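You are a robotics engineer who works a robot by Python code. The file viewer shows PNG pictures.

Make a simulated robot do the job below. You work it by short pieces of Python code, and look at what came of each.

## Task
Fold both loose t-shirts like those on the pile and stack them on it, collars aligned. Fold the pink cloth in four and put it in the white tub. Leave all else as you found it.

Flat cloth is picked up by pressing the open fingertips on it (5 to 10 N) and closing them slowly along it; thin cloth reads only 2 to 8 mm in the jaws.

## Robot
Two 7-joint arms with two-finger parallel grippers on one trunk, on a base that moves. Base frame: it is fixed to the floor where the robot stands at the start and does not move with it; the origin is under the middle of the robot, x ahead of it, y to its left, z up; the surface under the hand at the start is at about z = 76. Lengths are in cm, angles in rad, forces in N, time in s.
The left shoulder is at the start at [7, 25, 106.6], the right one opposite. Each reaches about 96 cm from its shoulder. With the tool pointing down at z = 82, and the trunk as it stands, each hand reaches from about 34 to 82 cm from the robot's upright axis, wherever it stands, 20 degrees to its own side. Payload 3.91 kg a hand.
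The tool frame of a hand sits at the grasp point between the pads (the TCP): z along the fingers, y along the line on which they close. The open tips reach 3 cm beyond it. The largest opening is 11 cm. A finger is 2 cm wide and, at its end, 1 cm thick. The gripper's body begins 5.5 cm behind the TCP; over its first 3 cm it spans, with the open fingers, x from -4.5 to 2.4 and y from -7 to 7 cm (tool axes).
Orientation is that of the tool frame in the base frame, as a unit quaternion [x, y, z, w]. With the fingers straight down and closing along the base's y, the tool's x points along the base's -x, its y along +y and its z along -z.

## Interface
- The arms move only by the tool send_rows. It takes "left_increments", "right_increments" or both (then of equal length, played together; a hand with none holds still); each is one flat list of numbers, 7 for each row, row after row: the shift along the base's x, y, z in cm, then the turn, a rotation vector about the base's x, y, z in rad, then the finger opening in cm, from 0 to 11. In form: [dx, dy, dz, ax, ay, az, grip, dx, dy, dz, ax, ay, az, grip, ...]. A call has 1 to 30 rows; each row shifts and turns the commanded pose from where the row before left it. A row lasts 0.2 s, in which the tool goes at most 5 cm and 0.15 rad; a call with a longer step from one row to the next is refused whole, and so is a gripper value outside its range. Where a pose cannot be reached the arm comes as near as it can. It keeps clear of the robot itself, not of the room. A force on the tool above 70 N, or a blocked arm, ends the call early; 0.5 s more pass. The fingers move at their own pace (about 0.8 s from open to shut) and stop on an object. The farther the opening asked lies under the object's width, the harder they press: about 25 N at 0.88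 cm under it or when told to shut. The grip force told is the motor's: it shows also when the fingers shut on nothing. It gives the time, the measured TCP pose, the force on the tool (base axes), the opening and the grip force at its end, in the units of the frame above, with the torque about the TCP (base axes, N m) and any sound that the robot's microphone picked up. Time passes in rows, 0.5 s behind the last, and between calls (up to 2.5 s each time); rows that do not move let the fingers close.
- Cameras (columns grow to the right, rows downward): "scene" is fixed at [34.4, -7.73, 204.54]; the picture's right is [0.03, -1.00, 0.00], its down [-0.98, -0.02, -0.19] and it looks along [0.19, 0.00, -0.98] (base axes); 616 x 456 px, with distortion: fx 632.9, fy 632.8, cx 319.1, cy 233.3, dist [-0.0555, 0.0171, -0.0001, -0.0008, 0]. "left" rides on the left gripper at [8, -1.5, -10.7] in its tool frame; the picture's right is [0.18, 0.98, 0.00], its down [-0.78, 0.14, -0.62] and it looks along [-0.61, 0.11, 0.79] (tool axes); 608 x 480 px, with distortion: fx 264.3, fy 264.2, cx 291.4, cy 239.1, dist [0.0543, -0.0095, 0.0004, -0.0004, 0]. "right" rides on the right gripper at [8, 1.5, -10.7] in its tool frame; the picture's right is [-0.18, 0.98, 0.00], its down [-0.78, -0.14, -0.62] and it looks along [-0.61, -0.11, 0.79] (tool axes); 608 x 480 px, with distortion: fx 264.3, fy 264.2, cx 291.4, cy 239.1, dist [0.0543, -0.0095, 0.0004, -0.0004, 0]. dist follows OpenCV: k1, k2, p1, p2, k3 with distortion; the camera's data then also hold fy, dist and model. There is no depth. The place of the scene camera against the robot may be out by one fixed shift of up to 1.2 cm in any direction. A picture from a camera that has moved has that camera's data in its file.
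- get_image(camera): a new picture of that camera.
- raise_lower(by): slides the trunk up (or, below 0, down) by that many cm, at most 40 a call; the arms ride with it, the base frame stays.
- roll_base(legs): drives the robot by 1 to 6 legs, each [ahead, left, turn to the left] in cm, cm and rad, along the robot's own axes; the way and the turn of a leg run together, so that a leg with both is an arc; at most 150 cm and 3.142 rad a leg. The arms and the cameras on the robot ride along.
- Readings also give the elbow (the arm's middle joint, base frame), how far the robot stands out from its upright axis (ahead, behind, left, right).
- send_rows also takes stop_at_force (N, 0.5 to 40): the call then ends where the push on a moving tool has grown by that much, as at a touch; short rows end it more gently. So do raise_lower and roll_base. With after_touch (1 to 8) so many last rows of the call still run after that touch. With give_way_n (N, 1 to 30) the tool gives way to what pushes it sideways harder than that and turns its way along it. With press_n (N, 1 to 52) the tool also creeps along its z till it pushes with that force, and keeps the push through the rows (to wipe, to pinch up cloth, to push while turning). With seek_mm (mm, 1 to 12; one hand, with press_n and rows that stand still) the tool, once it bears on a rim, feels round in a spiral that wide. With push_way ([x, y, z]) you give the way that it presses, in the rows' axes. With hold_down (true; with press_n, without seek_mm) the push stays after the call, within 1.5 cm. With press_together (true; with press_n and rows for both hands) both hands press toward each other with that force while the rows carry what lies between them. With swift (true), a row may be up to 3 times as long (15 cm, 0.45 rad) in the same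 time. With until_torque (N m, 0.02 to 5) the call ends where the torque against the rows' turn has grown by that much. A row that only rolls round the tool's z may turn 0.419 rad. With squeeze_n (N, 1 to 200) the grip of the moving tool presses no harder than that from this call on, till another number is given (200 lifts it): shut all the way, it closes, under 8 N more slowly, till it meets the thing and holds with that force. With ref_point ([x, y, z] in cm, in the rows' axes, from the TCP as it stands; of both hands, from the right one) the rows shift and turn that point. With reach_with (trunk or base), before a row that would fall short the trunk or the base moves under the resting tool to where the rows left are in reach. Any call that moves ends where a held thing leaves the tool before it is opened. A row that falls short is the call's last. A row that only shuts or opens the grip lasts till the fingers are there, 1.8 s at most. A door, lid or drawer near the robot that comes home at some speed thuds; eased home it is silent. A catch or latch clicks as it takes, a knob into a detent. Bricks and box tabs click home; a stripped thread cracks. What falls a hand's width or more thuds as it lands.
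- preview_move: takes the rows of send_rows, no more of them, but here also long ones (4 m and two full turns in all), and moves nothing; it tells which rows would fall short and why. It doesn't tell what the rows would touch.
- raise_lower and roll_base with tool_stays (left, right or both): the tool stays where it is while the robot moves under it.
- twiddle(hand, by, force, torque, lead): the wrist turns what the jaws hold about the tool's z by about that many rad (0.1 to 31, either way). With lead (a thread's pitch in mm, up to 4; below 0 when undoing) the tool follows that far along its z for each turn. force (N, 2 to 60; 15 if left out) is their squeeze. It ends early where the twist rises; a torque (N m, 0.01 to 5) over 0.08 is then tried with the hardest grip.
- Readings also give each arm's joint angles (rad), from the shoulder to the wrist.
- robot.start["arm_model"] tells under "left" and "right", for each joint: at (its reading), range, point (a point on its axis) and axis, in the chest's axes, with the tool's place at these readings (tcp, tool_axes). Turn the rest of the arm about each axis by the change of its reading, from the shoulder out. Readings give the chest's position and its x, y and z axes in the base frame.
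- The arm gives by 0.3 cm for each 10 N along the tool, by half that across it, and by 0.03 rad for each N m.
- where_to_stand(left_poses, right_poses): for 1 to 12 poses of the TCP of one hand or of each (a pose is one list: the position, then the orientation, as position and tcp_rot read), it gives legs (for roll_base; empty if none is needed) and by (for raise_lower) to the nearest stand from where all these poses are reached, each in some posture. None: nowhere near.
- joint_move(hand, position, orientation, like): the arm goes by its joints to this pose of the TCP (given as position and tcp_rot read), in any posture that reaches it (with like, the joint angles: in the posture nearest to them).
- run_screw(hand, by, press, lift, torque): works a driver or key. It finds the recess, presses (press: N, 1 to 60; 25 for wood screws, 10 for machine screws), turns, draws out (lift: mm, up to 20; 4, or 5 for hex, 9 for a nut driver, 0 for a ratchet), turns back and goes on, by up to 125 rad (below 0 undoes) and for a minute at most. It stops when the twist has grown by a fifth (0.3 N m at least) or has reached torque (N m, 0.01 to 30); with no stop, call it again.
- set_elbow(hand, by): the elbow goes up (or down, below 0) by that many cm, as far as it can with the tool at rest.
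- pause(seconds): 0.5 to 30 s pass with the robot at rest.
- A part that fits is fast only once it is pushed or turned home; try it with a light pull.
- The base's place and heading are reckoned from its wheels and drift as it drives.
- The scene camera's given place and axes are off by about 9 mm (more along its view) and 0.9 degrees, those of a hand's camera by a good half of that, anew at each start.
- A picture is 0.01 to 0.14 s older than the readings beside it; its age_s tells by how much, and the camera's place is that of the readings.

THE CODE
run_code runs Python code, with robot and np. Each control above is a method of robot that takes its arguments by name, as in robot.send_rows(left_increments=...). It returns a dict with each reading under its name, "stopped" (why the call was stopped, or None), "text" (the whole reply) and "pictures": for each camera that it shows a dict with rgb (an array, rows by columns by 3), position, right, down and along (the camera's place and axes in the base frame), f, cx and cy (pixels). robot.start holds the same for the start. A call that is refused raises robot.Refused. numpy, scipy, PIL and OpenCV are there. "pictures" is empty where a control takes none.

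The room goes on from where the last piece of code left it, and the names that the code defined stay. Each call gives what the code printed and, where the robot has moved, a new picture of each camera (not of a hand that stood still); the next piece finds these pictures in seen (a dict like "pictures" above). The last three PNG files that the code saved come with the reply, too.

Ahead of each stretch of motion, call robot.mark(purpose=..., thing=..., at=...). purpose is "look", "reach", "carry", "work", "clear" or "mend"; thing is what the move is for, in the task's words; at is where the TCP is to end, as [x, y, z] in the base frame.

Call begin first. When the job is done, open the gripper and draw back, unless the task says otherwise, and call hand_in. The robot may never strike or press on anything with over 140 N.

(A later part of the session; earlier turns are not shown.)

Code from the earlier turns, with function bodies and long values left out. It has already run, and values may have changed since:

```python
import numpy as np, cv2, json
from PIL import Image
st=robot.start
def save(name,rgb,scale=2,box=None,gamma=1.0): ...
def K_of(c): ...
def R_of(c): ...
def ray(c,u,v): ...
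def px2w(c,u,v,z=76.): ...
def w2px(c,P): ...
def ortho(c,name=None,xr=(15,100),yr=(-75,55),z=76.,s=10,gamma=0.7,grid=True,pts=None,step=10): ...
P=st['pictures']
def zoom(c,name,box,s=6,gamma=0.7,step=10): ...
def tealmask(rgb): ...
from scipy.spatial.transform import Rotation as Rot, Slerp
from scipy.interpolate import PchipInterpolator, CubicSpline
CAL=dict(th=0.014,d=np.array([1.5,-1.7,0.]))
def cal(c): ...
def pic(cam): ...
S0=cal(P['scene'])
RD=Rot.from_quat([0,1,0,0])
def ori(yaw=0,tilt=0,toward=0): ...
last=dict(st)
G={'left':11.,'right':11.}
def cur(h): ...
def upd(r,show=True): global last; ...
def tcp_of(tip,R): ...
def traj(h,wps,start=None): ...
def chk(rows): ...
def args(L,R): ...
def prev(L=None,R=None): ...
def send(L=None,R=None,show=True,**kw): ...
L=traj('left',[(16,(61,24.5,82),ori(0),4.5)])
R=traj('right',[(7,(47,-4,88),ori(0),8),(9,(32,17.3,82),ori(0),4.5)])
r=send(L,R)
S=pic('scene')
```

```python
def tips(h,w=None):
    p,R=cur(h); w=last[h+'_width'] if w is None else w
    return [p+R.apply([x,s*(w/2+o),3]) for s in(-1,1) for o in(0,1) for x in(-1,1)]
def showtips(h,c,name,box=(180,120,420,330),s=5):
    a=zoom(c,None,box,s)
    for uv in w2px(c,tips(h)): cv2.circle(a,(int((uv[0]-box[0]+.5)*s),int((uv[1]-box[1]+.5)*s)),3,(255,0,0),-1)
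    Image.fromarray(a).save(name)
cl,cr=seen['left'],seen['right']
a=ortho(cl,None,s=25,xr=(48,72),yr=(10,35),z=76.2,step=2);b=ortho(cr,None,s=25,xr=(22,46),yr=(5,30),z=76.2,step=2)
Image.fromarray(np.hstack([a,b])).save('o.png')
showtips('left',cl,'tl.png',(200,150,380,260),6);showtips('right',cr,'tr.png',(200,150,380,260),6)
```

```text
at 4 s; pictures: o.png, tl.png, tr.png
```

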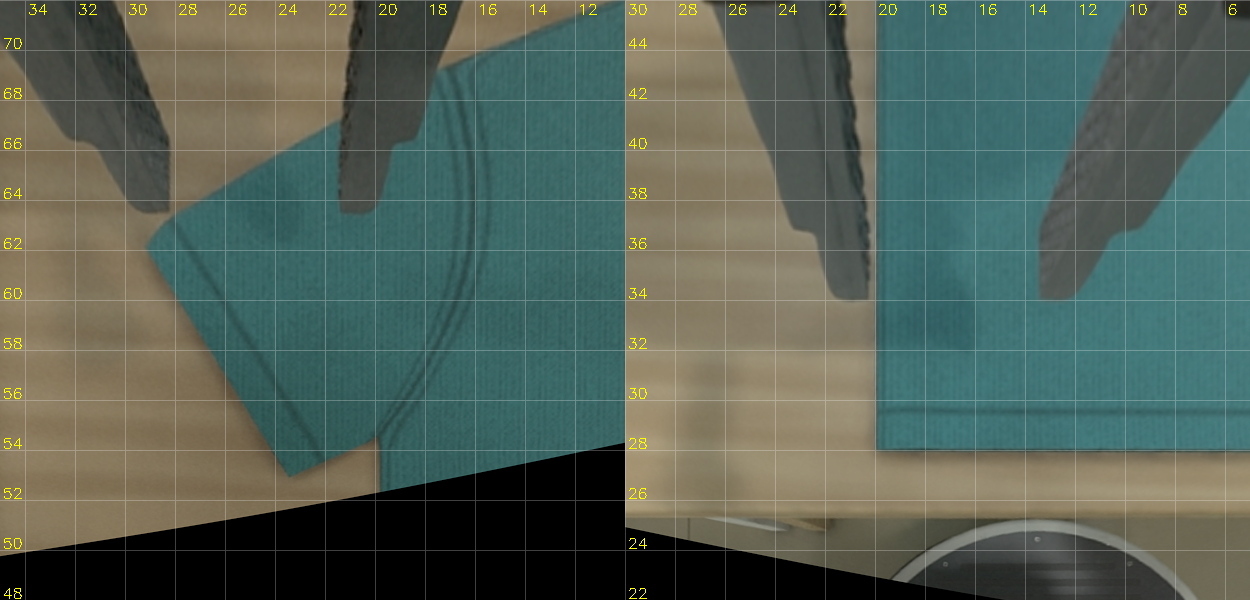

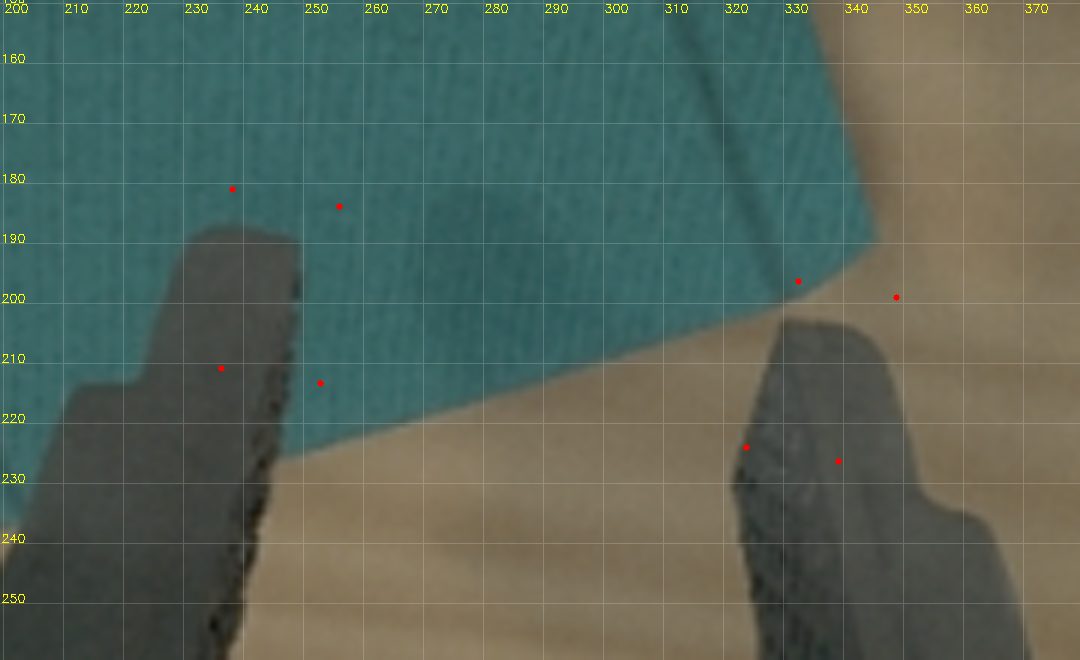

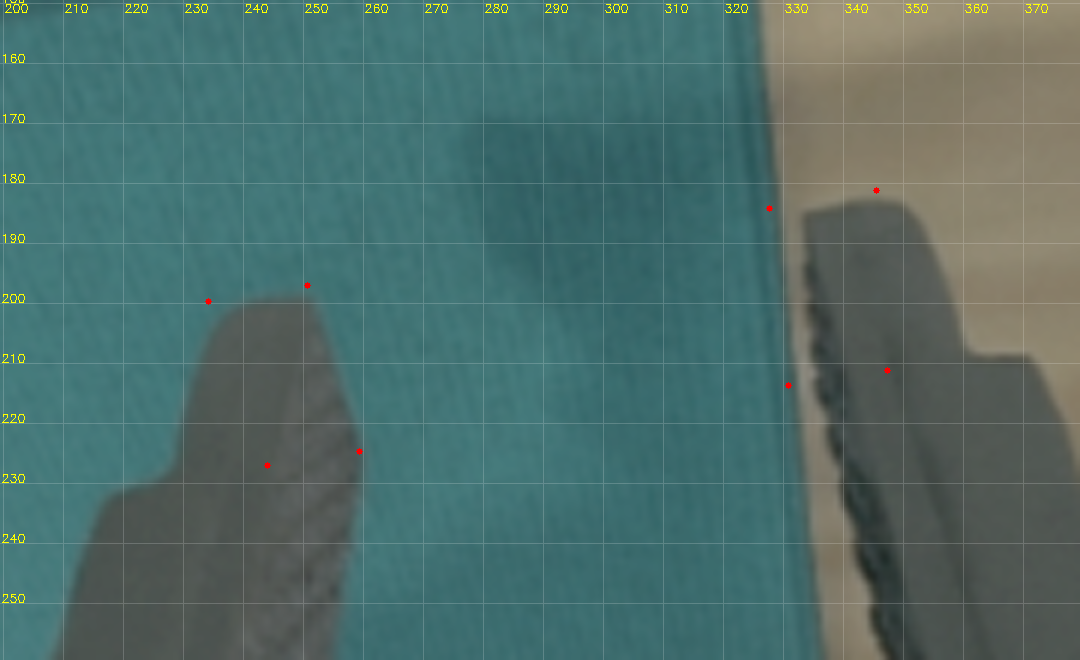

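```python
HC={'left':(0.27,-0.36),'right':(-0.18,-0.06)}
def hcal(c,h):
    c=dict(c); c['position']=np.array(c['position'])+HC[h][0]*np.array(c['right'])+HC[h][1]*np.array(c['down']); return c
def pic(cam):
    r=robot.get_image(camera=cam); c=r['pictures'][cam]
    return cal(c) if cam=='scene' else hcal(c,cam)
def still(n,g): return np.array([[0,0,0,0,0,0,g]]*n,float)
robot.mark(purpose="reach",thing="teal t-shirt, left sleeve and hem corner",at=[61.4,27.3,79])
L=traj('left',[(3,(61.4,27.3,78.8),ori(0),4.5),(2,(61.4,27.3,77.0),None,None)])
R=traj('right',[(3,(31,18.2,78.8),ori(0),3.8),(2,(31,18.2,77.0),None,None)])
r=send(L,R)
r=send(still(6,4.5),still(6,3.8),press_n=7)
print(r['text'])
```

```text
t 5.7 stopped: None
  left tcp [61.39 27.35 80.03] tip [61.38 27.35 77.03] F [0.0, -0.4, -0.4] w 4.49 gf 0.1 elb [34.89, 53.3, 101.7]
  right tcp [31.02 18.2  79.96] tip [31.01 18.21 76.96] F [0.1, 0.3, -0.1] w 3.82 gf 0.0 elb [45.4, -16.01, 99.71]
t 7.1 stopped: None
  left tcp [61.39 27.32 79.04] tip [61.4  27.3  76.04] F [-0.7, 1.5, 8.0] w 4.44 gf 0.0 elb [34.79, 53.27, 101.1]
  right tcp [31.04 18.22 79.22] tip [31.05 18.22 76.22] F [1.2, 0.8, 7.5] w 3.79 gf 0.1 elb [45.3, -16.0, 99.29]
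t: 7.1
left_position: [61.39, 27.32, 79.04]
left_tcp_rot: [0.0, 1.0, -0.003, 0.001]
left_contact_force: [-0.7, 1.5, 8.0]
left_mean force: [-0.14, 0.19, 2.56]
left_torque: [-0.14, -0.01, -0.01]
left_width: 4.44
left_gripper_force: 0.0
left_joint angles: [1.374, 0.833, -1.508, 1.667, 1.429, -1.496, 0.834]
left_elbow: [34.79, 53.27, 101.1]
right_position: [31.04, 18.22, 79.22]
right_tcp_rot: [-0.001, 1.0, 0.0, 0.001]
right_contact_force: [1.2, 0.8, 7.5]
right_mean force: [0.54, 0.3, 2.31]
right_torque: [-0.24, -0.03, 0.03]
right_width: 3.79
right_gripper_force: 0.1
right_joint angles: [1.388, -0.176, -1.669, 1.841, 1.375, -1.557, 2.028]
right_elbow: [45.3, -16.0, 99.29]
left joints allow a turn about the tool's z of: [3.84, -2.094]
right joints allow a turn about the tool's z of: [1.047, -5.061]
trunk travel left (down, up): [-50.1, 43.9]
robot x, y, heading: [-0.09, 0.21, -0.0]
stands out: [67.0, 29.0, 61.0, 32.0]
chest position: [0.31, 0.16, 106.55]
chest axes: [[1.0, 0.0001, -0.0029], [-0.0001, 1.0, -0.0015], [0.0029, 0.0015, 1.0]]
at 7 s; pictures: scene, right, left
```

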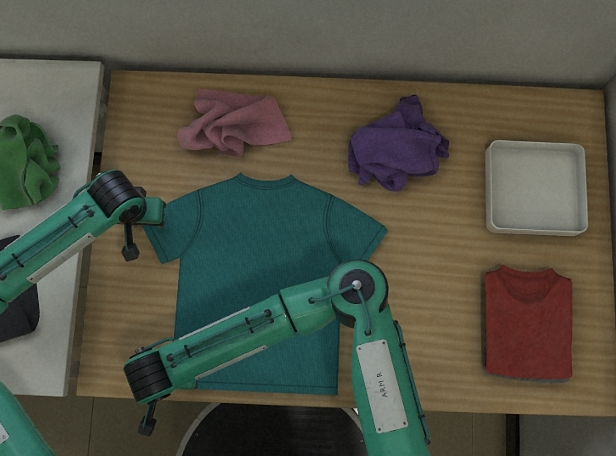

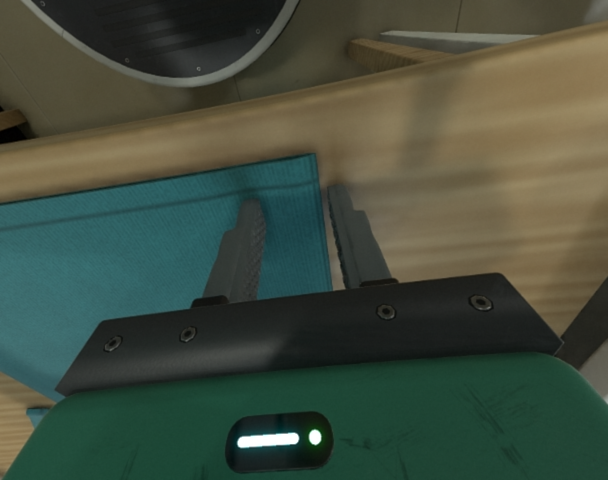

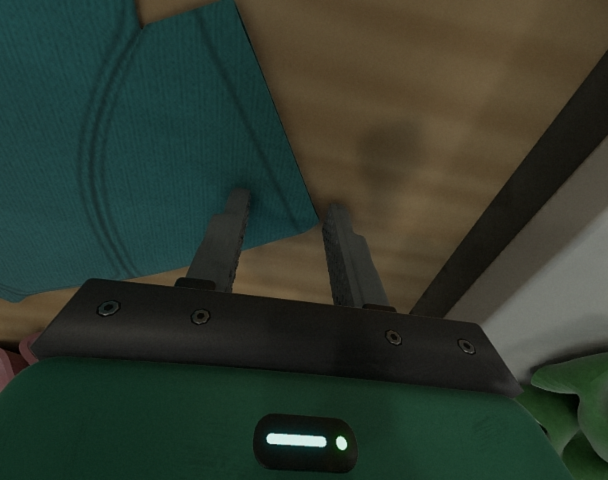

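```python
def close_rows(w,dirv,n=6,extra=2):
    "dirv: unit vector toward the finger that stays; (0,0,0) for symmetric"
    ws=list(np.linspace(w,1.4,n)[1:])+[0.]
    rows=[];pw=w
    for g in ws:
        d=(pw-max(g,0.5))/2; pw=g
        rows.append(list(np.array(dirv,float)*d)+[0,0,0,g])
    return np.array(rows+[[0,0,0,0,0,0,0]]*extra,float)
robot.mark(purpose="work",thing="teal t-shirt, pinch left side",at=[61.4,25.3,79])
r=send(close_rows(4.5,(0,-1,0)),close_rows(3.8,(0,-1,0)),press_n=7)
cl,cr=pic('left'),pic('right')
Image.fromarray(np.hstack([zoom(cl,None,(170,80,410,300),3,step=0),zoom(cr,None,(170,80,410,300),3,step=0)])).save('z.png')
```

```text
t 9.3 stopped: None
  left tcp [61.35 25.38 79.03] tip [61.37 25.38 76.03] F [0.7, 1.5, 6.6] w 0.48 gf 3.4 elb [35.79, 52.31, 100.88]
  right tcp [31.02 16.62 79.22] tip [31.03 16.64 76.22] F [-0.8, 1.7, 6.7] w 0.43 gf 25.3 elb [45.71, -17.5, 99.2]
at 10 s; pictures: scene, right, left, z.png
```

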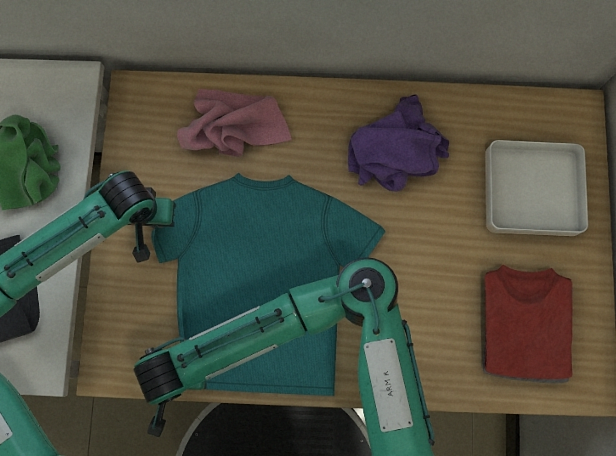

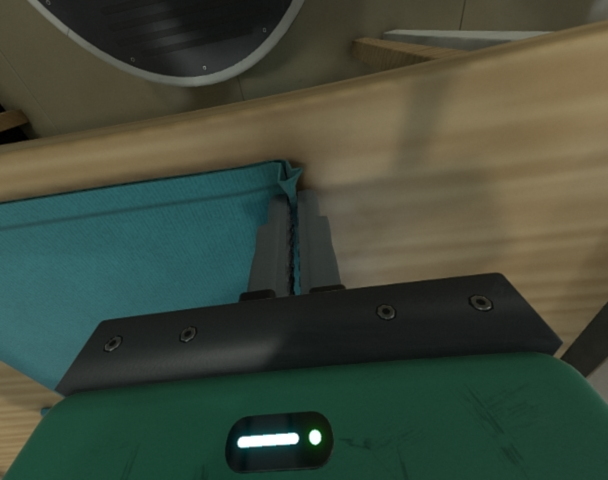

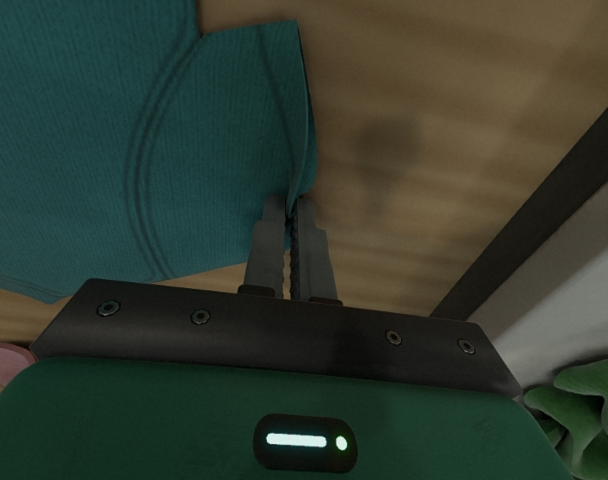

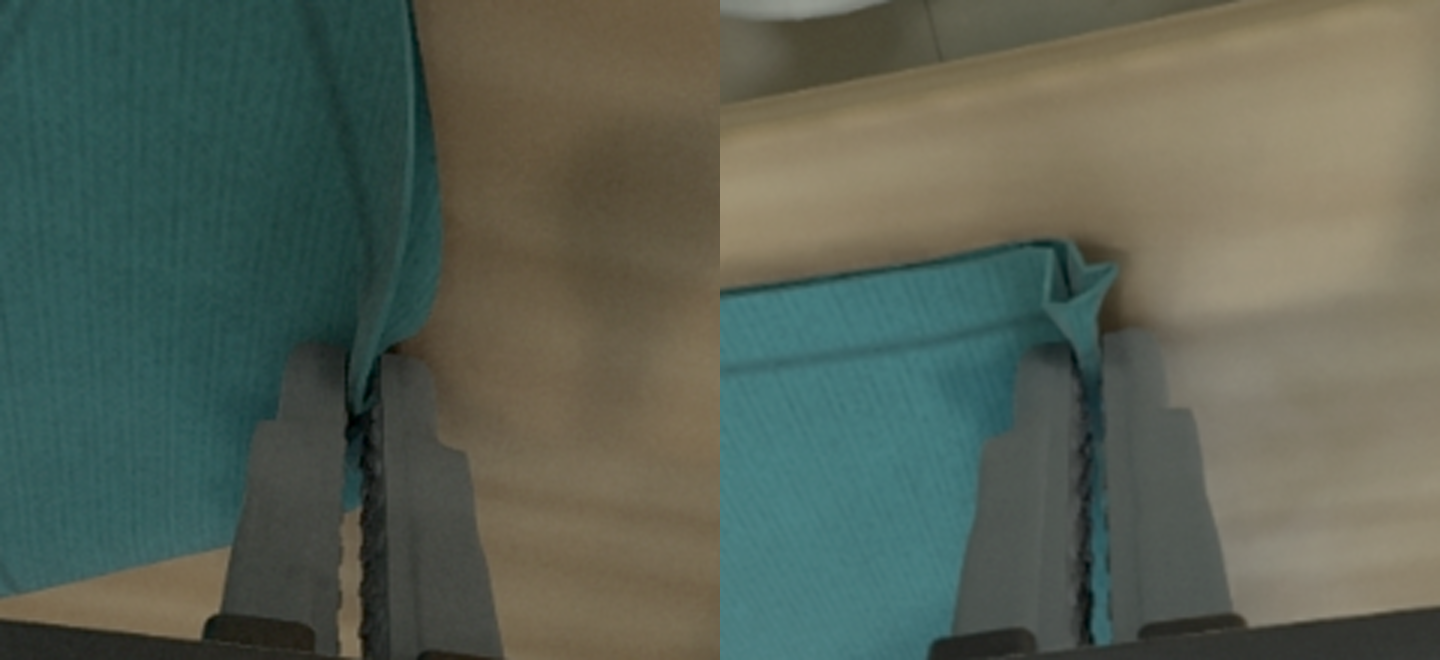

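```python
def tip(h):
    p,R=cur(h); return p+3*R.apply([0,0,1])
def arc(h,end,H,n,Rend,g=0.,shape=0.85):
    "fold arc for the fingertips from here to end, apex H above the start"
    p0,R0=cur(h); q0=tip(h); end=np.array(end,float); wps=[]; sl=Slerp([0,1],Rot.concatenate([R0,Rend]))
    for i in range(1,n+1):
        u=i/n; u=0.5*u+0.5*(3*u*u-2*u**3)
        s=0.5*u+0.5*(1-np.cos(np.pi*u))/2
        q=q0+(end-q0)*s; q[2]=q0[2]+(end[2]-q0[2])*s**2+H*np.sin(np.pi*u)**shape if i<n else end[2]
        wps.append((1,q,sl(u),g))
    return traj(h,wps)
L=arc('left',(61.4,-0.6,78.4),11.8,16,ori(0,40,90))
R=arc('right',(31,8.0,78.2),4.4,16,ori(0,40,90))
r=prev(L,R)
if 'every row is in reach' in r['text']:
    robot.mark(purpose="work",thing="teal t-shirt, fold left side in",at=[61.4,-2.5,80.7])
    send(L,R)
    S=pic('scene');ortho(S,'o_s.png',s=14,xr=(20,80),yr=(-30,40),step=5)
```

```text
[(np.float64(2.78), np.float64(0.054), 16), (np.float64(1.05), np.float64(0.054), 16)]
every row is in reach
t 13.9 stopped: None
  left tcp [61.44 -2.66 80.37] tip [61.41 -0.74 78.06] F [-0.1, -0.4, -0.4] w 0.46 gf 2.6 elb [46.09, 16.39, 108.39]
  right tcp [31.05  5.99 80.18] tip [31.04  7.9  77.87] F [0.1, 0.6, -0.3] w 0.41 gf 25.3 elb [40.0, -41.7, 91.22]
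at 14 s; pictures: scene, right, left, o_s.png
```

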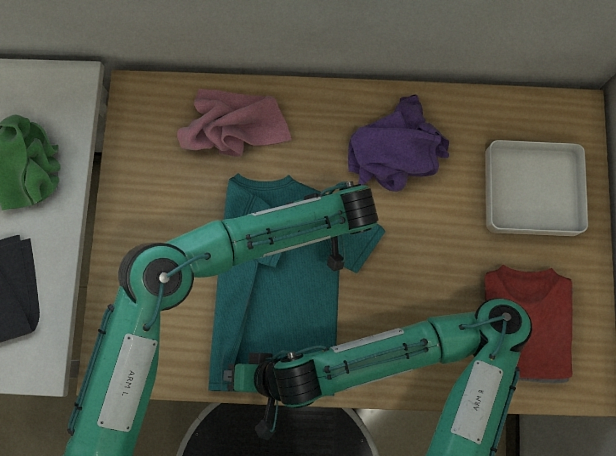

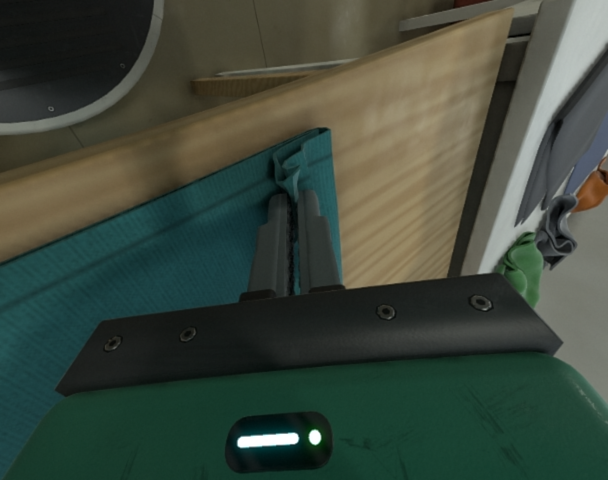

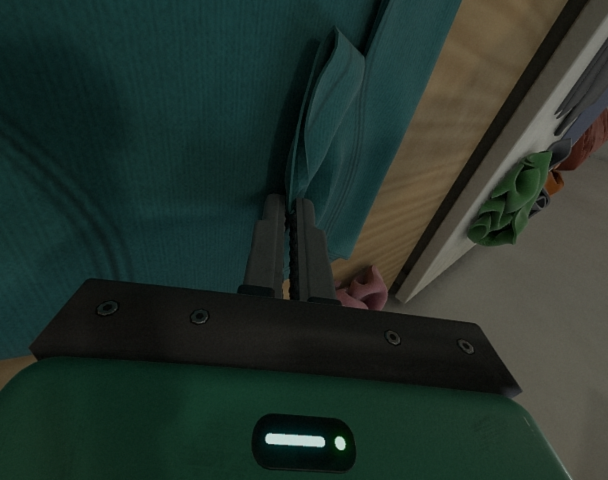

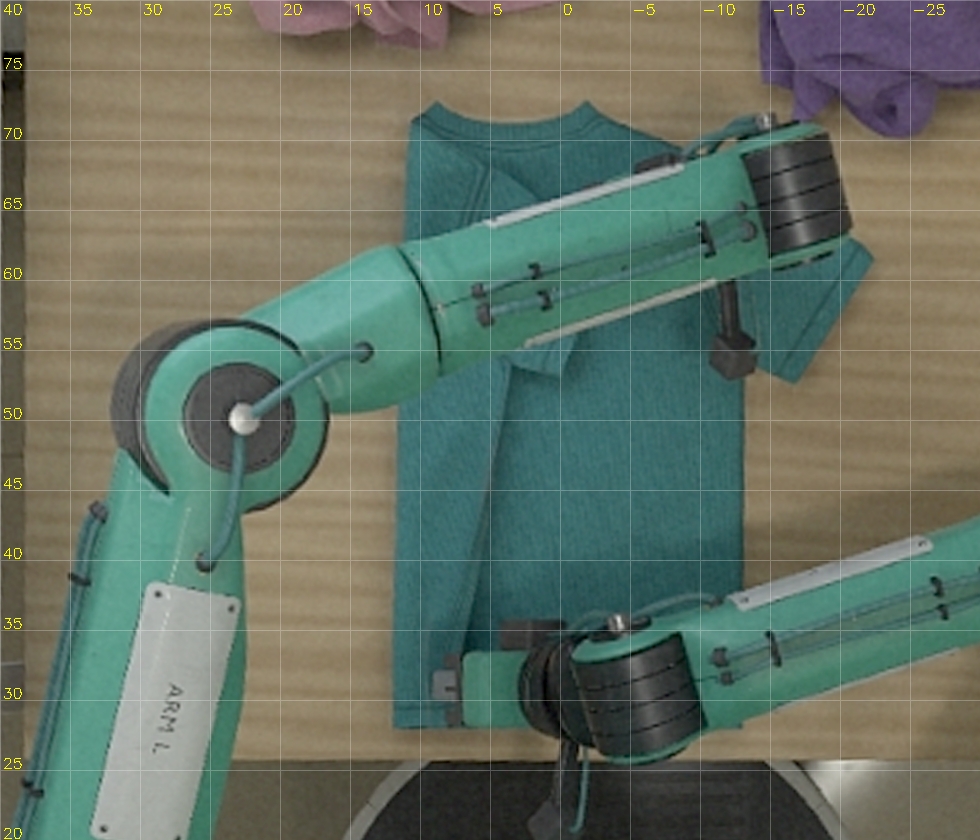

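```python
robot.mark(purpose="clear",thing="teal t-shirt",at=[60,-8,87])
L=traj('left',[(3,(61.4,-0.9,78.6),None,2.8),(4,(61.4,-5.0,79.0),None,2.8),(4,(60,-7,85),ori(0,25,90),3.8)])
R=traj('right',[(3,(31,7.7,78.4),None,2.8),(4,(31,3.8,78.9),None,2.8),(4,(32,-3,85),ori(0,22,90),3.8)])
r=prev(L,R)
send(L,R)
S=pic('scene');ortho(S,'o_s.png',s=14,xr=(20,80),yr=(-30,40),step=5)
cl,cr=pic('left'),pic('right')
a=ortho(cl,None,s=14,xr=(24,76),yr=(-20,20),z=76.6,step=5,gamma=0.55);b=ortho(cr,None,s=14,xr=(24,76),yr=(-20,20),z=76.6,step=5,gamma=0.55)
Image.fromarray(np.hstack([a,b])).save('o.png')
```

```text
[(np.float64(2.29), np.float64(0.064), 11), (np.float64(2.9), np.float64(0.077), 11)]
every row is in reach
t 16.9 stopped: None
  left tcp [59.96 -8.23 87.75] tip [59.97 -6.96 85.03] F [-0.2, -0.1, -0.4] w 3.86 gf 0.1 elb [45.91, 17.59, 112.38]
  right tcp [32.02 -4.19 87.84] tip [32.02 -3.05 85.06] F [0.3, 0.5, 0.0] w 3.89 gf 0.0 elb [40.11, -47.21, 102.6]
at 17 s; pictures: scene, right, left, o_s.png, o.png
```

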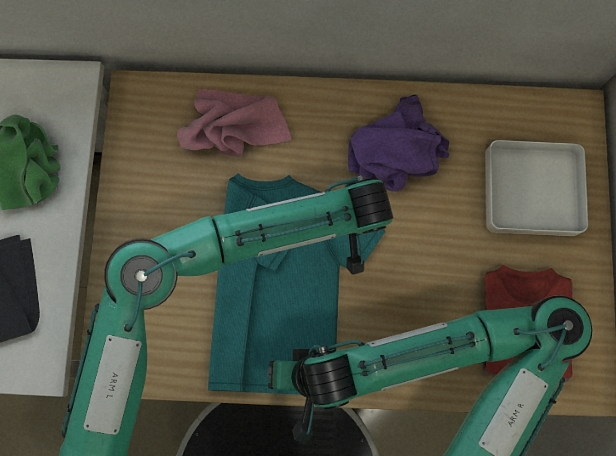

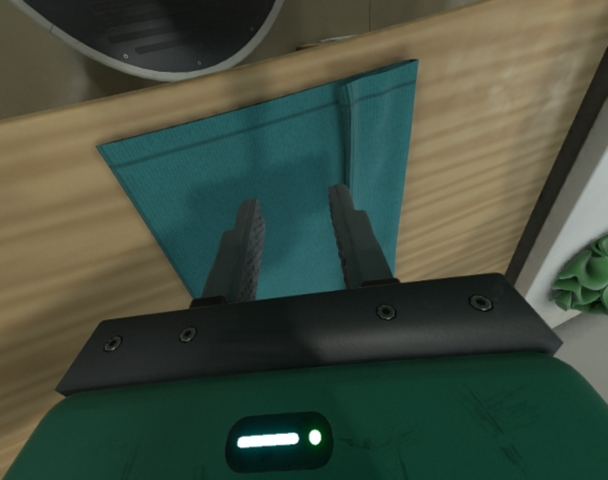

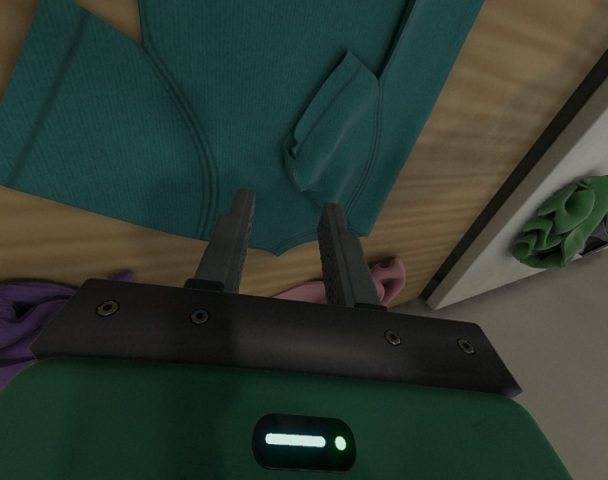

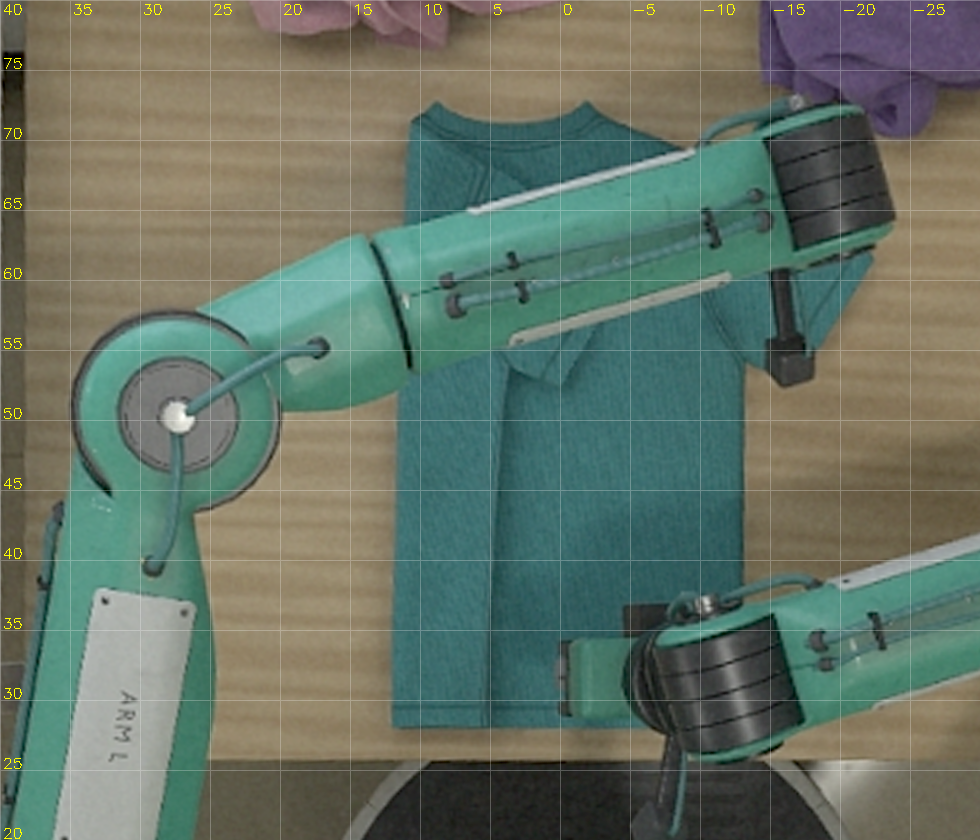

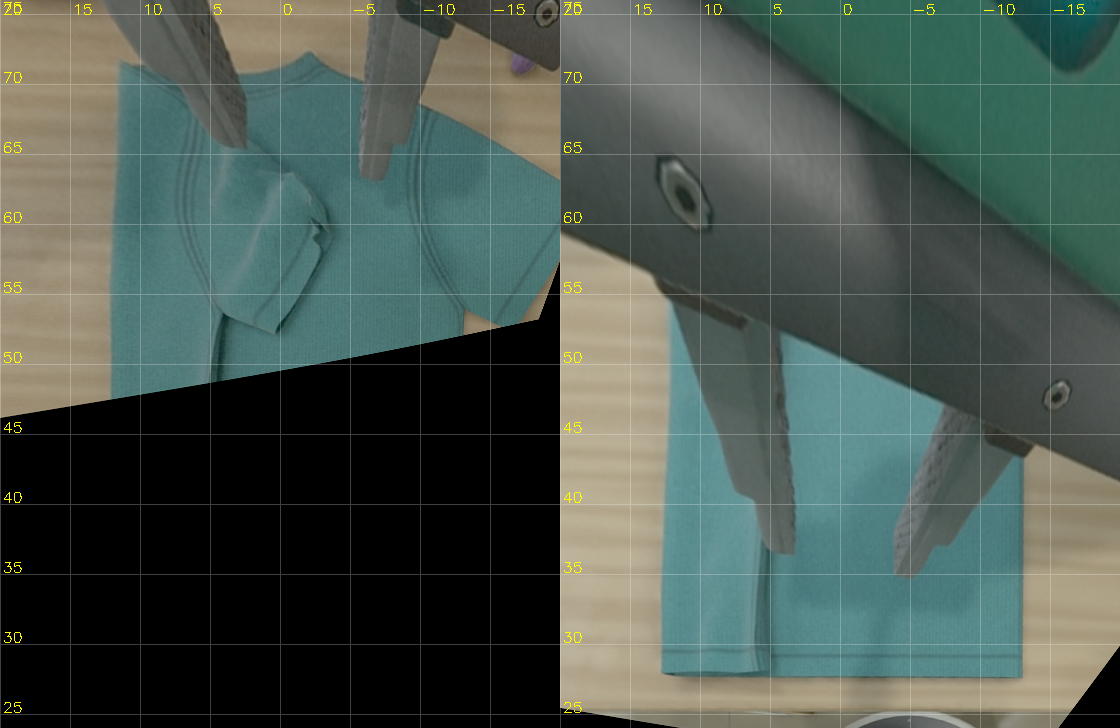

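```python
L=traj('left',[(6,(53,1,87),ori(0,10,90),3.8),(7,(37,-5,85),ori(0),3.8),(5,(31,-11.3,80.5),ori(0),3.8)])
R=traj('right',[(6,(38,-21,87),ori(0,8,90),4.2),(7,(56,-22,85),ori(0),4.2),(5,(61.2,-20.5,80.5),ori(0),4.2)])
r=prev(L,R)
if 'every row is in reach' in r['text']:
    robot.mark(purpose="reach",thing="teal t-shirt, right sleeve and hem corner",at=[61.2,-20.5,79])
    send(L,R)
    S=pic('scene');ortho(S,'o_s.png',s=14,xr=(20,80),yr=(-30,40),step=5)
    cl,cr=pic('left'),pic('right')
    a=ortho(cl,None,s=25,xr=(22,46),yr=(-20,15),z=76.3,step=2);b=ortho(cr,None,s=25,xr=(48,72),yr=(-28,-3),z=76.3,step=2)
    Image.fromarray(np.hstack([a,b])).save('o.png')
```

```text
[(np.float64(2.83), np.float64(0.044), 18), (np.float64(4.23), np.float64(0.041), 18)]
right hand would fall short: row 1, 2 (row 1: joint 4 at its end (1 is at the shoulder); short by 1.1 cm and 0.017 rad; the last pose is in reach with the trunk moved by 15.0 cm; with reach_with the robot looks for a place from which the rows are in reach)
at 17 s; pictures: scene
```

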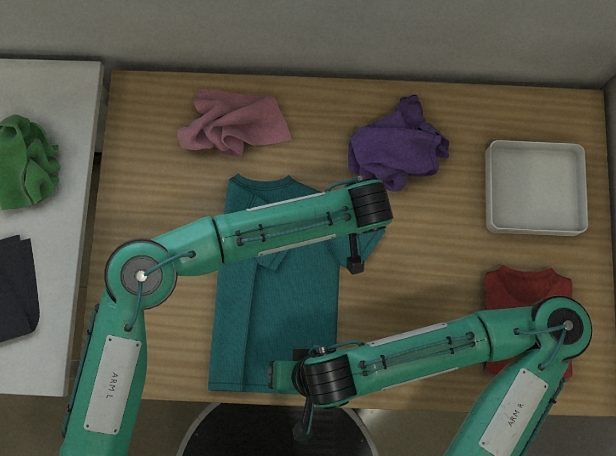

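```python
robot.mark(purpose="reach",thing="teal t-shirt, right sleeve and hem corner",at=[61.2,-20.5,79])
r=upd(robot.raise_lower(by=12,tool_stays='both'))
L=traj('left',[(6,(53,1,87),ori(0,10,90),3.8),(7,(37,-5,85),ori(0),3.8),(5,(31,-11.3,80.5),ori(0),3.8)])
R=traj('right',[(6,(41,-19,86),ori(0,5,90),4.2),(7,(56,-22,85),ori(0),4.2),(5,(61.2,-20.5,80.5),ori(0),4.2)])
r=prev(L,R)
if 'every row is in reach' in r['text']:
    send(L,R)
    S=pic('scene');ortho(S,'o_s.png',s=14,xr=(20,80),yr=(-30,40),step=5)
    cl,cr=pic('left'),pic('right')
    a=ortho(cl,None,s=25,xr=(22,46),yr=(-20,15),z=76.3,step=2);b=ortho(cr,None,s=25,xr=(48,72),yr=(-28,-3),z=76.3,step=2)
    Image.fromarray(np.hstack([a,b])).save('o.png')
```

```text
t 19.5 stopped: None
  left tcp [59.94 -8.22 87.61] tip [59.95 -6.93 84.9 ] F [0.0, -0.2, -0.6] w 3.86 gf 0.1 elb [45.99, 16.02, 117.41]
  right tcp [31.99 -4.13 87.75] tip [31.99 -2.99 84.97] F [0.2, 0.5, -0.5] w 3.89 gf 0.1 elb [37.99, -47.7, 106.9]
[(np.float64(2.83), np.float64(0.045), 18), (np.float64(3.75), np.float64(0.05), 18)]
every row is in reach
t 23.6 stopped: None
  left tcp [ 31.02 -11.31  83.53] tip [ 31.01 -11.3   80.53] F [-0.2, -0.9, 0.0] w 3.86 gf 0.2 elb [46.4, 20.8, 112.89]
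  right tcp [ 61.24 -20.47  83.56] tip [ 61.25 -20.48  80.56] F [0.2, 0.3, 0.3] w 4.2 gf 0.0 elb [38.79, -48.5, 112.41]
at 24 s; pictures: scene, right, left, o_s.png, o.png
```

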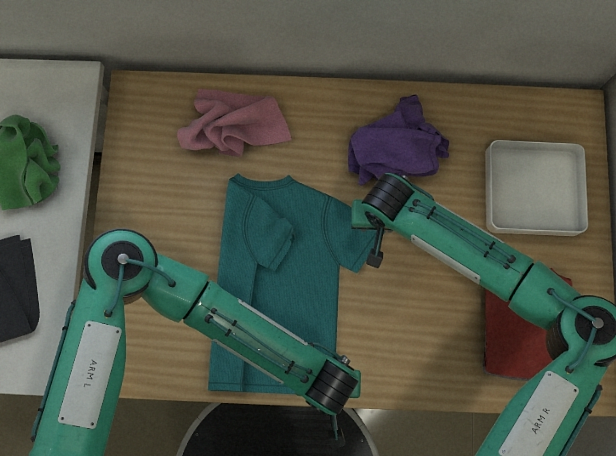

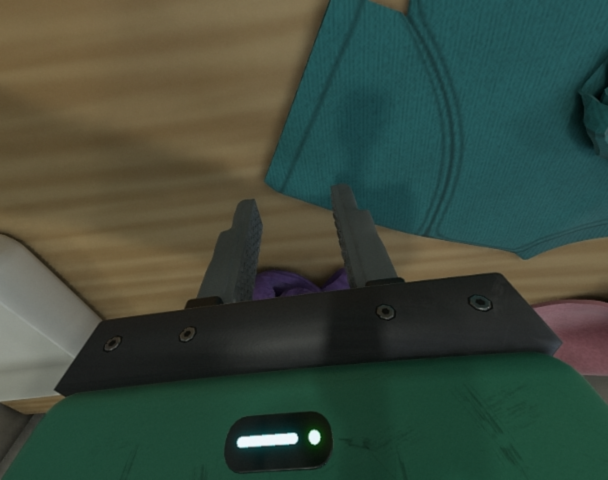

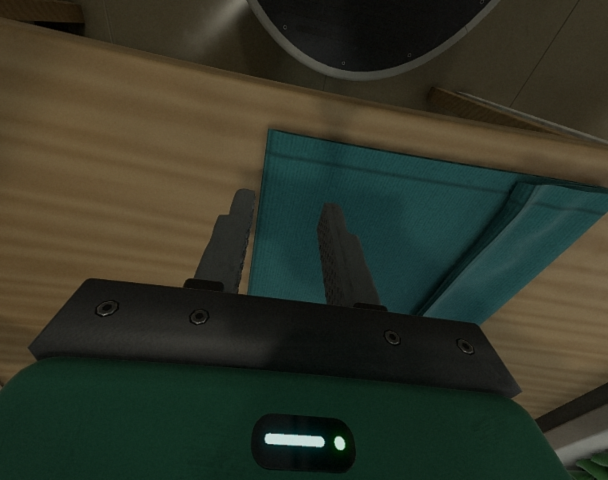

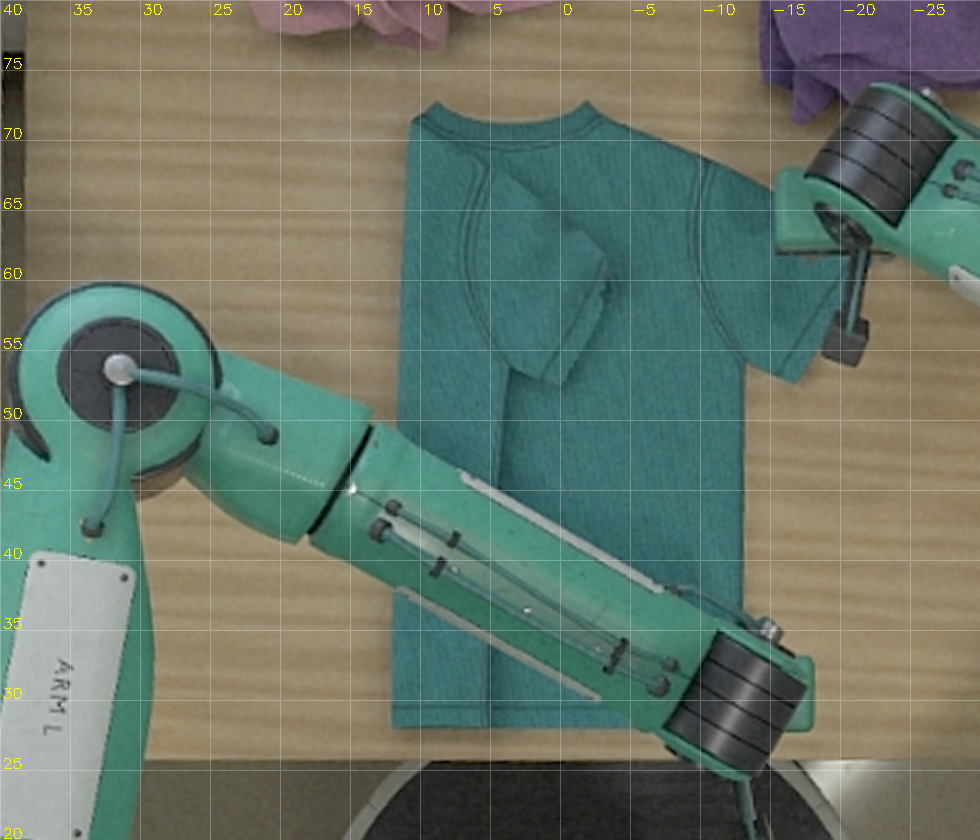

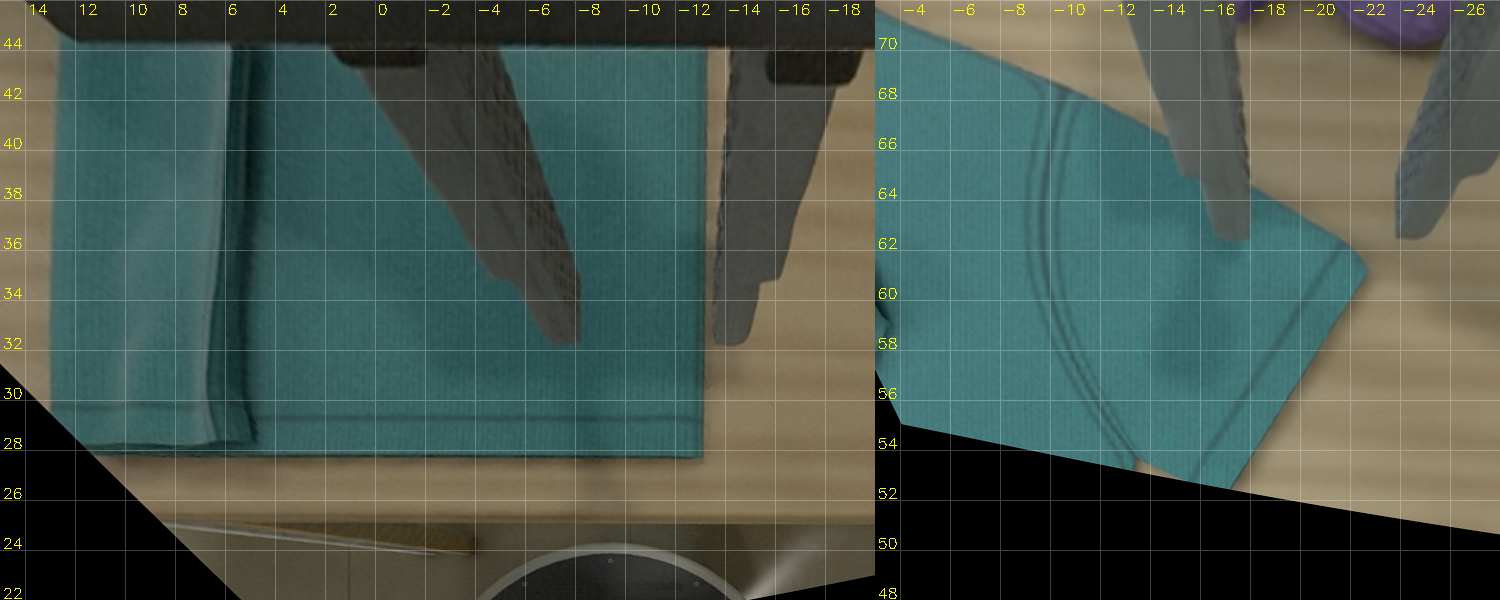

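```python
L=traj('left',[(2,(31,-11.55,78.4),ori(0),3.8),(2,(31,-11.55,76.8),None,None)])
R=traj('right',[(2,(61.0,-20.85,78.4),ori(0),4.2),(2,(61.0,-20.85,76.8),None,None)])
send(L,R,show=False)
robot.mark(purpose="work",thing="teal t-shirt, pinch right side",at=[61,-19,79])
r=send(np.vstack([still(5,3.8),close_rows(3.8,(0,1,0))]),np.vstack([still(5,4.2),close_rows(4.2,(0,1,0))]),press_n=7)
cl,cr=pic('left'),pic('right')
Image.fromarray(np.hstack([zoom(cl,None,(170,80,410,300),3,step=0),zoom(cr,None,(170,80,410,300),3,step=0)])).save('z.png')
if all(0.25<r[h+'_width']<1.2 for h in('left','right')):
    L=arc('left',(31,-0.7,78.5),4.6,16,ori(0,40,-90))
    R=arc('right',(61.0,7.3,79.1),11.6,16,ori(0,40,-90))
    r=prev(L,R)
    if 'every row is in reach' in r['text']:
        robot.mark(purpose="work",thing="teal t-shirt, fold right side in",at=[61,9,81.4])
        send(L,R)
        S=pic('scene');ortho(S,'o_s.png',s=14,xr=(20,80),yr=(-30,40),step=5)
```

```text
t 28.0 stopped: None
  left tcp [ 31.   -10.01  79.13] tip [ 31.01 -10.03  76.13] F [0.7, -2.6, 6.6] w 0.53 gf 4.1 elb [46.09, 21.63, 110.49]
  right tcp [ 61.02 -19.11  79.16] tip [ 61.03 -19.1   76.16] F [0.0, -1.5, 6.7] w 0.48 gf 4.7 elb [39.39, -47.01, 110.19]
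[(np.float64(1.13), np.float64(0.054), 16), (np.float64(2.83), np.float64(0.055), 16)]
every row is in reach
t 32.7 stopped: None
  left tcp [31.02  1.35 80.46] tip [31.01 -0.58 78.16] F [0.1, -0.5, -0.4] w 0.36 gf 25.0 elb [37.52, 48.02, 106.6]
  right tcp [60.96  9.36 81.02] tip [60.95  7.43 78.73] F [0.7, 0.2, -0.3] w 0.46 gf 3.8 elb [41.7, -7.8, 108.3]
at 33 s; pictures: scene, right, left, z.png, o_s.png
```

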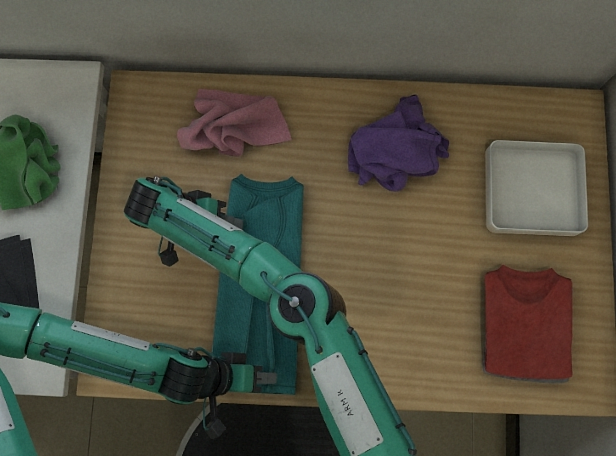

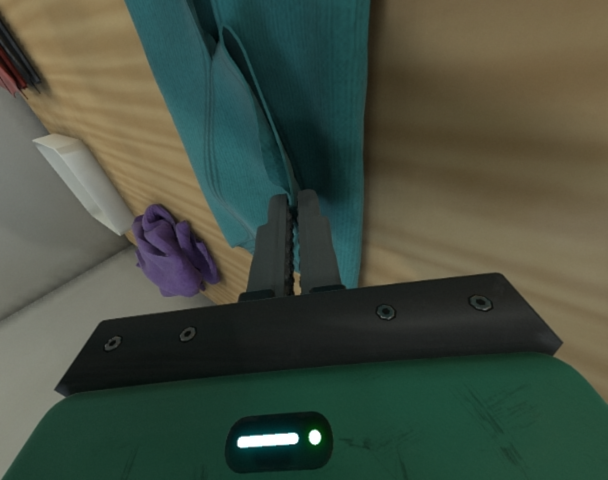

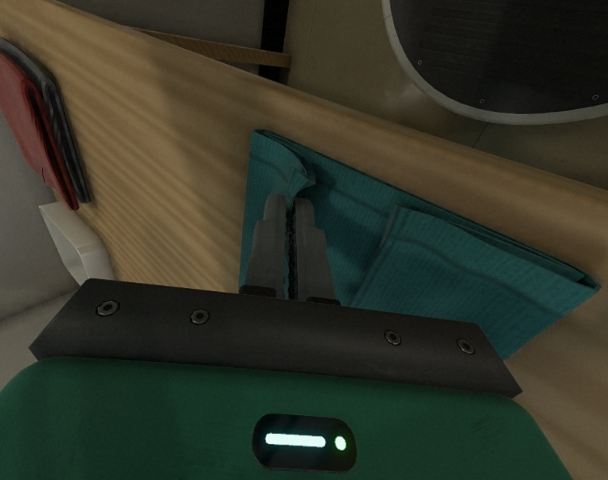

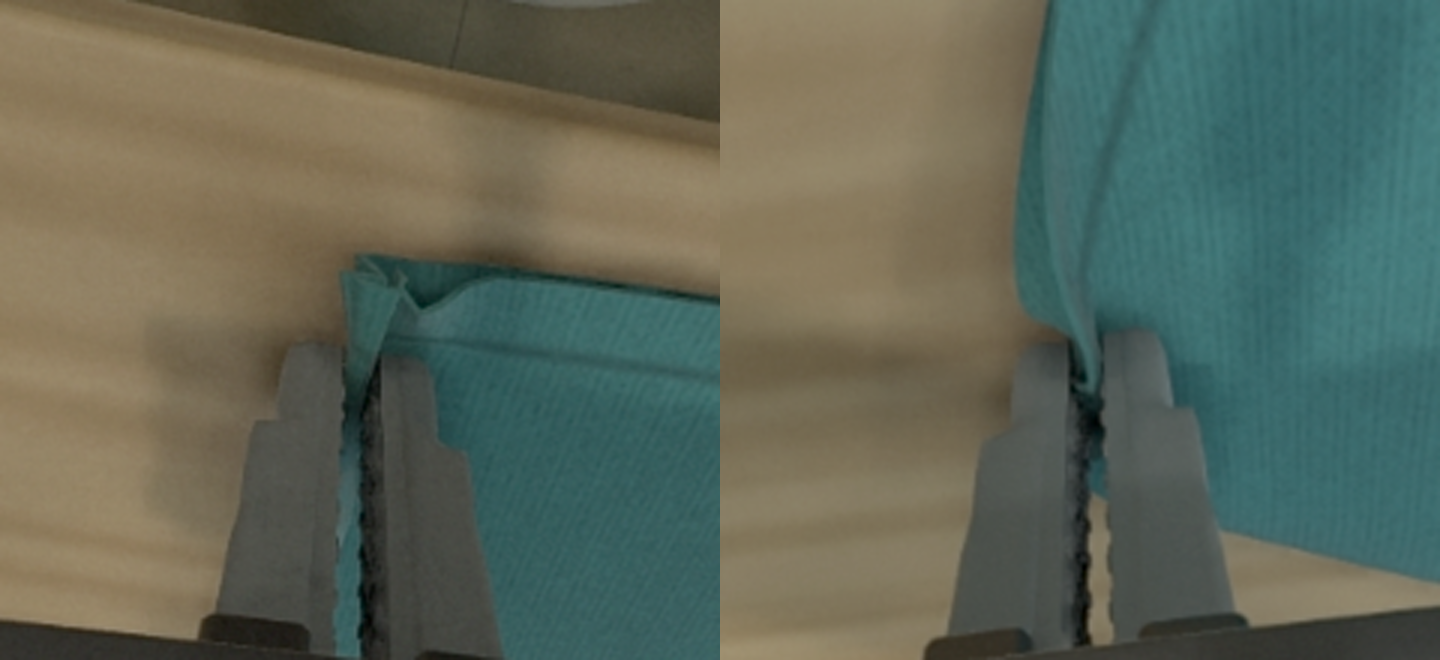

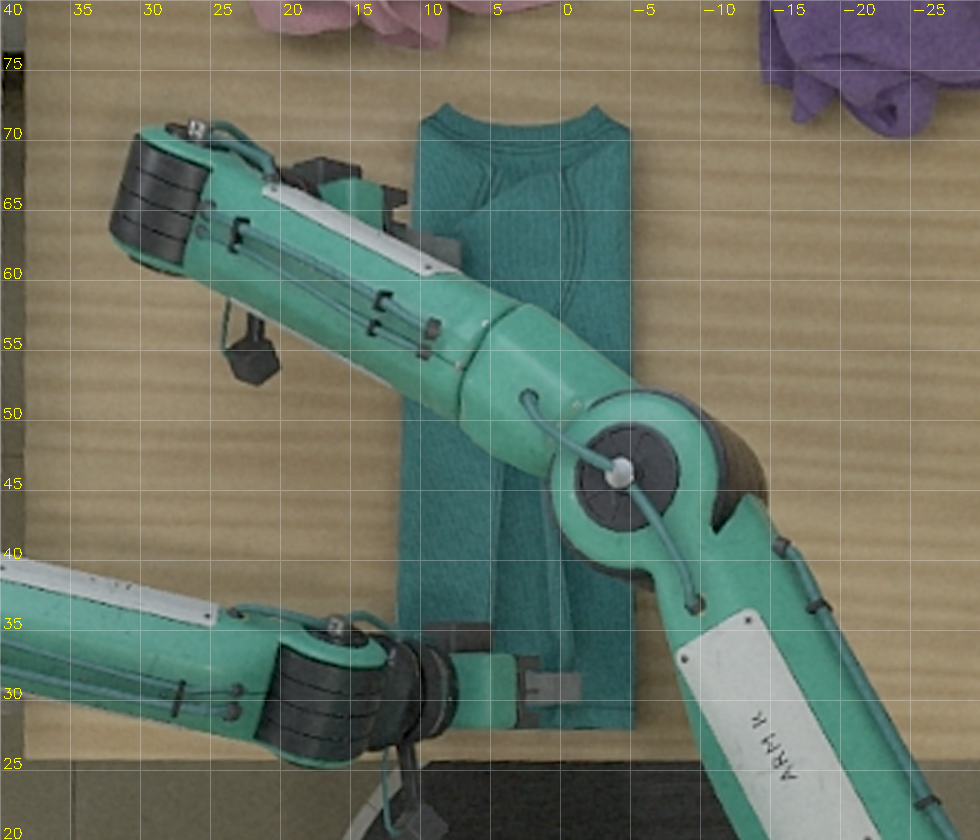

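```python
def ori2(yaw,lx=0,ly=0):
    "tips point toward +x by lx deg and toward +y by ly deg"
    return Rot.from_euler('y',-lx,degrees=True)*Rot.from_euler('x',ly,degrees=True)*Rot.from_euler('z',yaw,degrees=True)*RD
print(ori2(0,10,20).apply([0,0,1]),ori2(-90).apply([1,0,0]))
robot.mark(purpose="clear",thing="teal t-shirt",at=[58,6,88])
L1=traj('left',[(3,(31,-0.4,78.7),None,2.8),(4,(31,3.6,79.2),None,2.8),(4,(32,9,84),ori2(-20,0,-25),3.8)])
R1=traj('right',[(3,(61,7.2,79.3),None,2.8),(3,(61,9.0,80.6),None,2.8),(5,(58,6,86),ori2(20,0,-15),3.8)])
r=prev(L1,R1)
if 'every row is in reach' in r['text']:
    send(L1,R1)
    L=traj('left',[(8,(32,11,84),ori2(-70,2,-14),3.8),(6,(29.6,9.3,81),ori2(-90,4,-10),3.8)])
    R=traj('right',[(8,(42,-6,86),ori2(65,2,8),3.8),(6,(29.6,-2.7,81),ori2(90,4,10),3.8)])
    r=prev(L,R)
    if 'every row is in reach' in r['text']:
        robot.mark(purpose="reach",thing="teal t-shirt, hem corners",at=[29.5,-2.7,79])
        send(L,R)
    S=pic('scene');ortho(S,'o_s.png',s=14,xr=(20,80),yr=(-30,40),step=5)
    cl,cr=pic('left'),pic('right')
    a=ortho(cl,None,s=22,xr=(20,50),yr=(-10,18),z=76.5,step=2);b=ortho(cr,None,s=22,xr=(20,50),yr=(-10,18),z=76.5,step=2)
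    Image.fromarray(np.hstack([a,b])).save('o.png')
```

```text
[ 0.16317591  0.34202014 -0.92541658] [-2.22044605e-16  1.00000000e+00  0.00000000e+00]
[(np.float64(2.23), np.float64(0.109), 11), (np.float64(2.25), np.float64(0.112), 11)]
right hand would fall short: row 5, 6 (row 5: the arm would meet the robot's body; short by 0.5 cm and 0.0 rad; another posture of the arm reaches the last pose; with reach_with the robot looks for a place from which the rows are in reach)
at 33 s; pictures: scene
```

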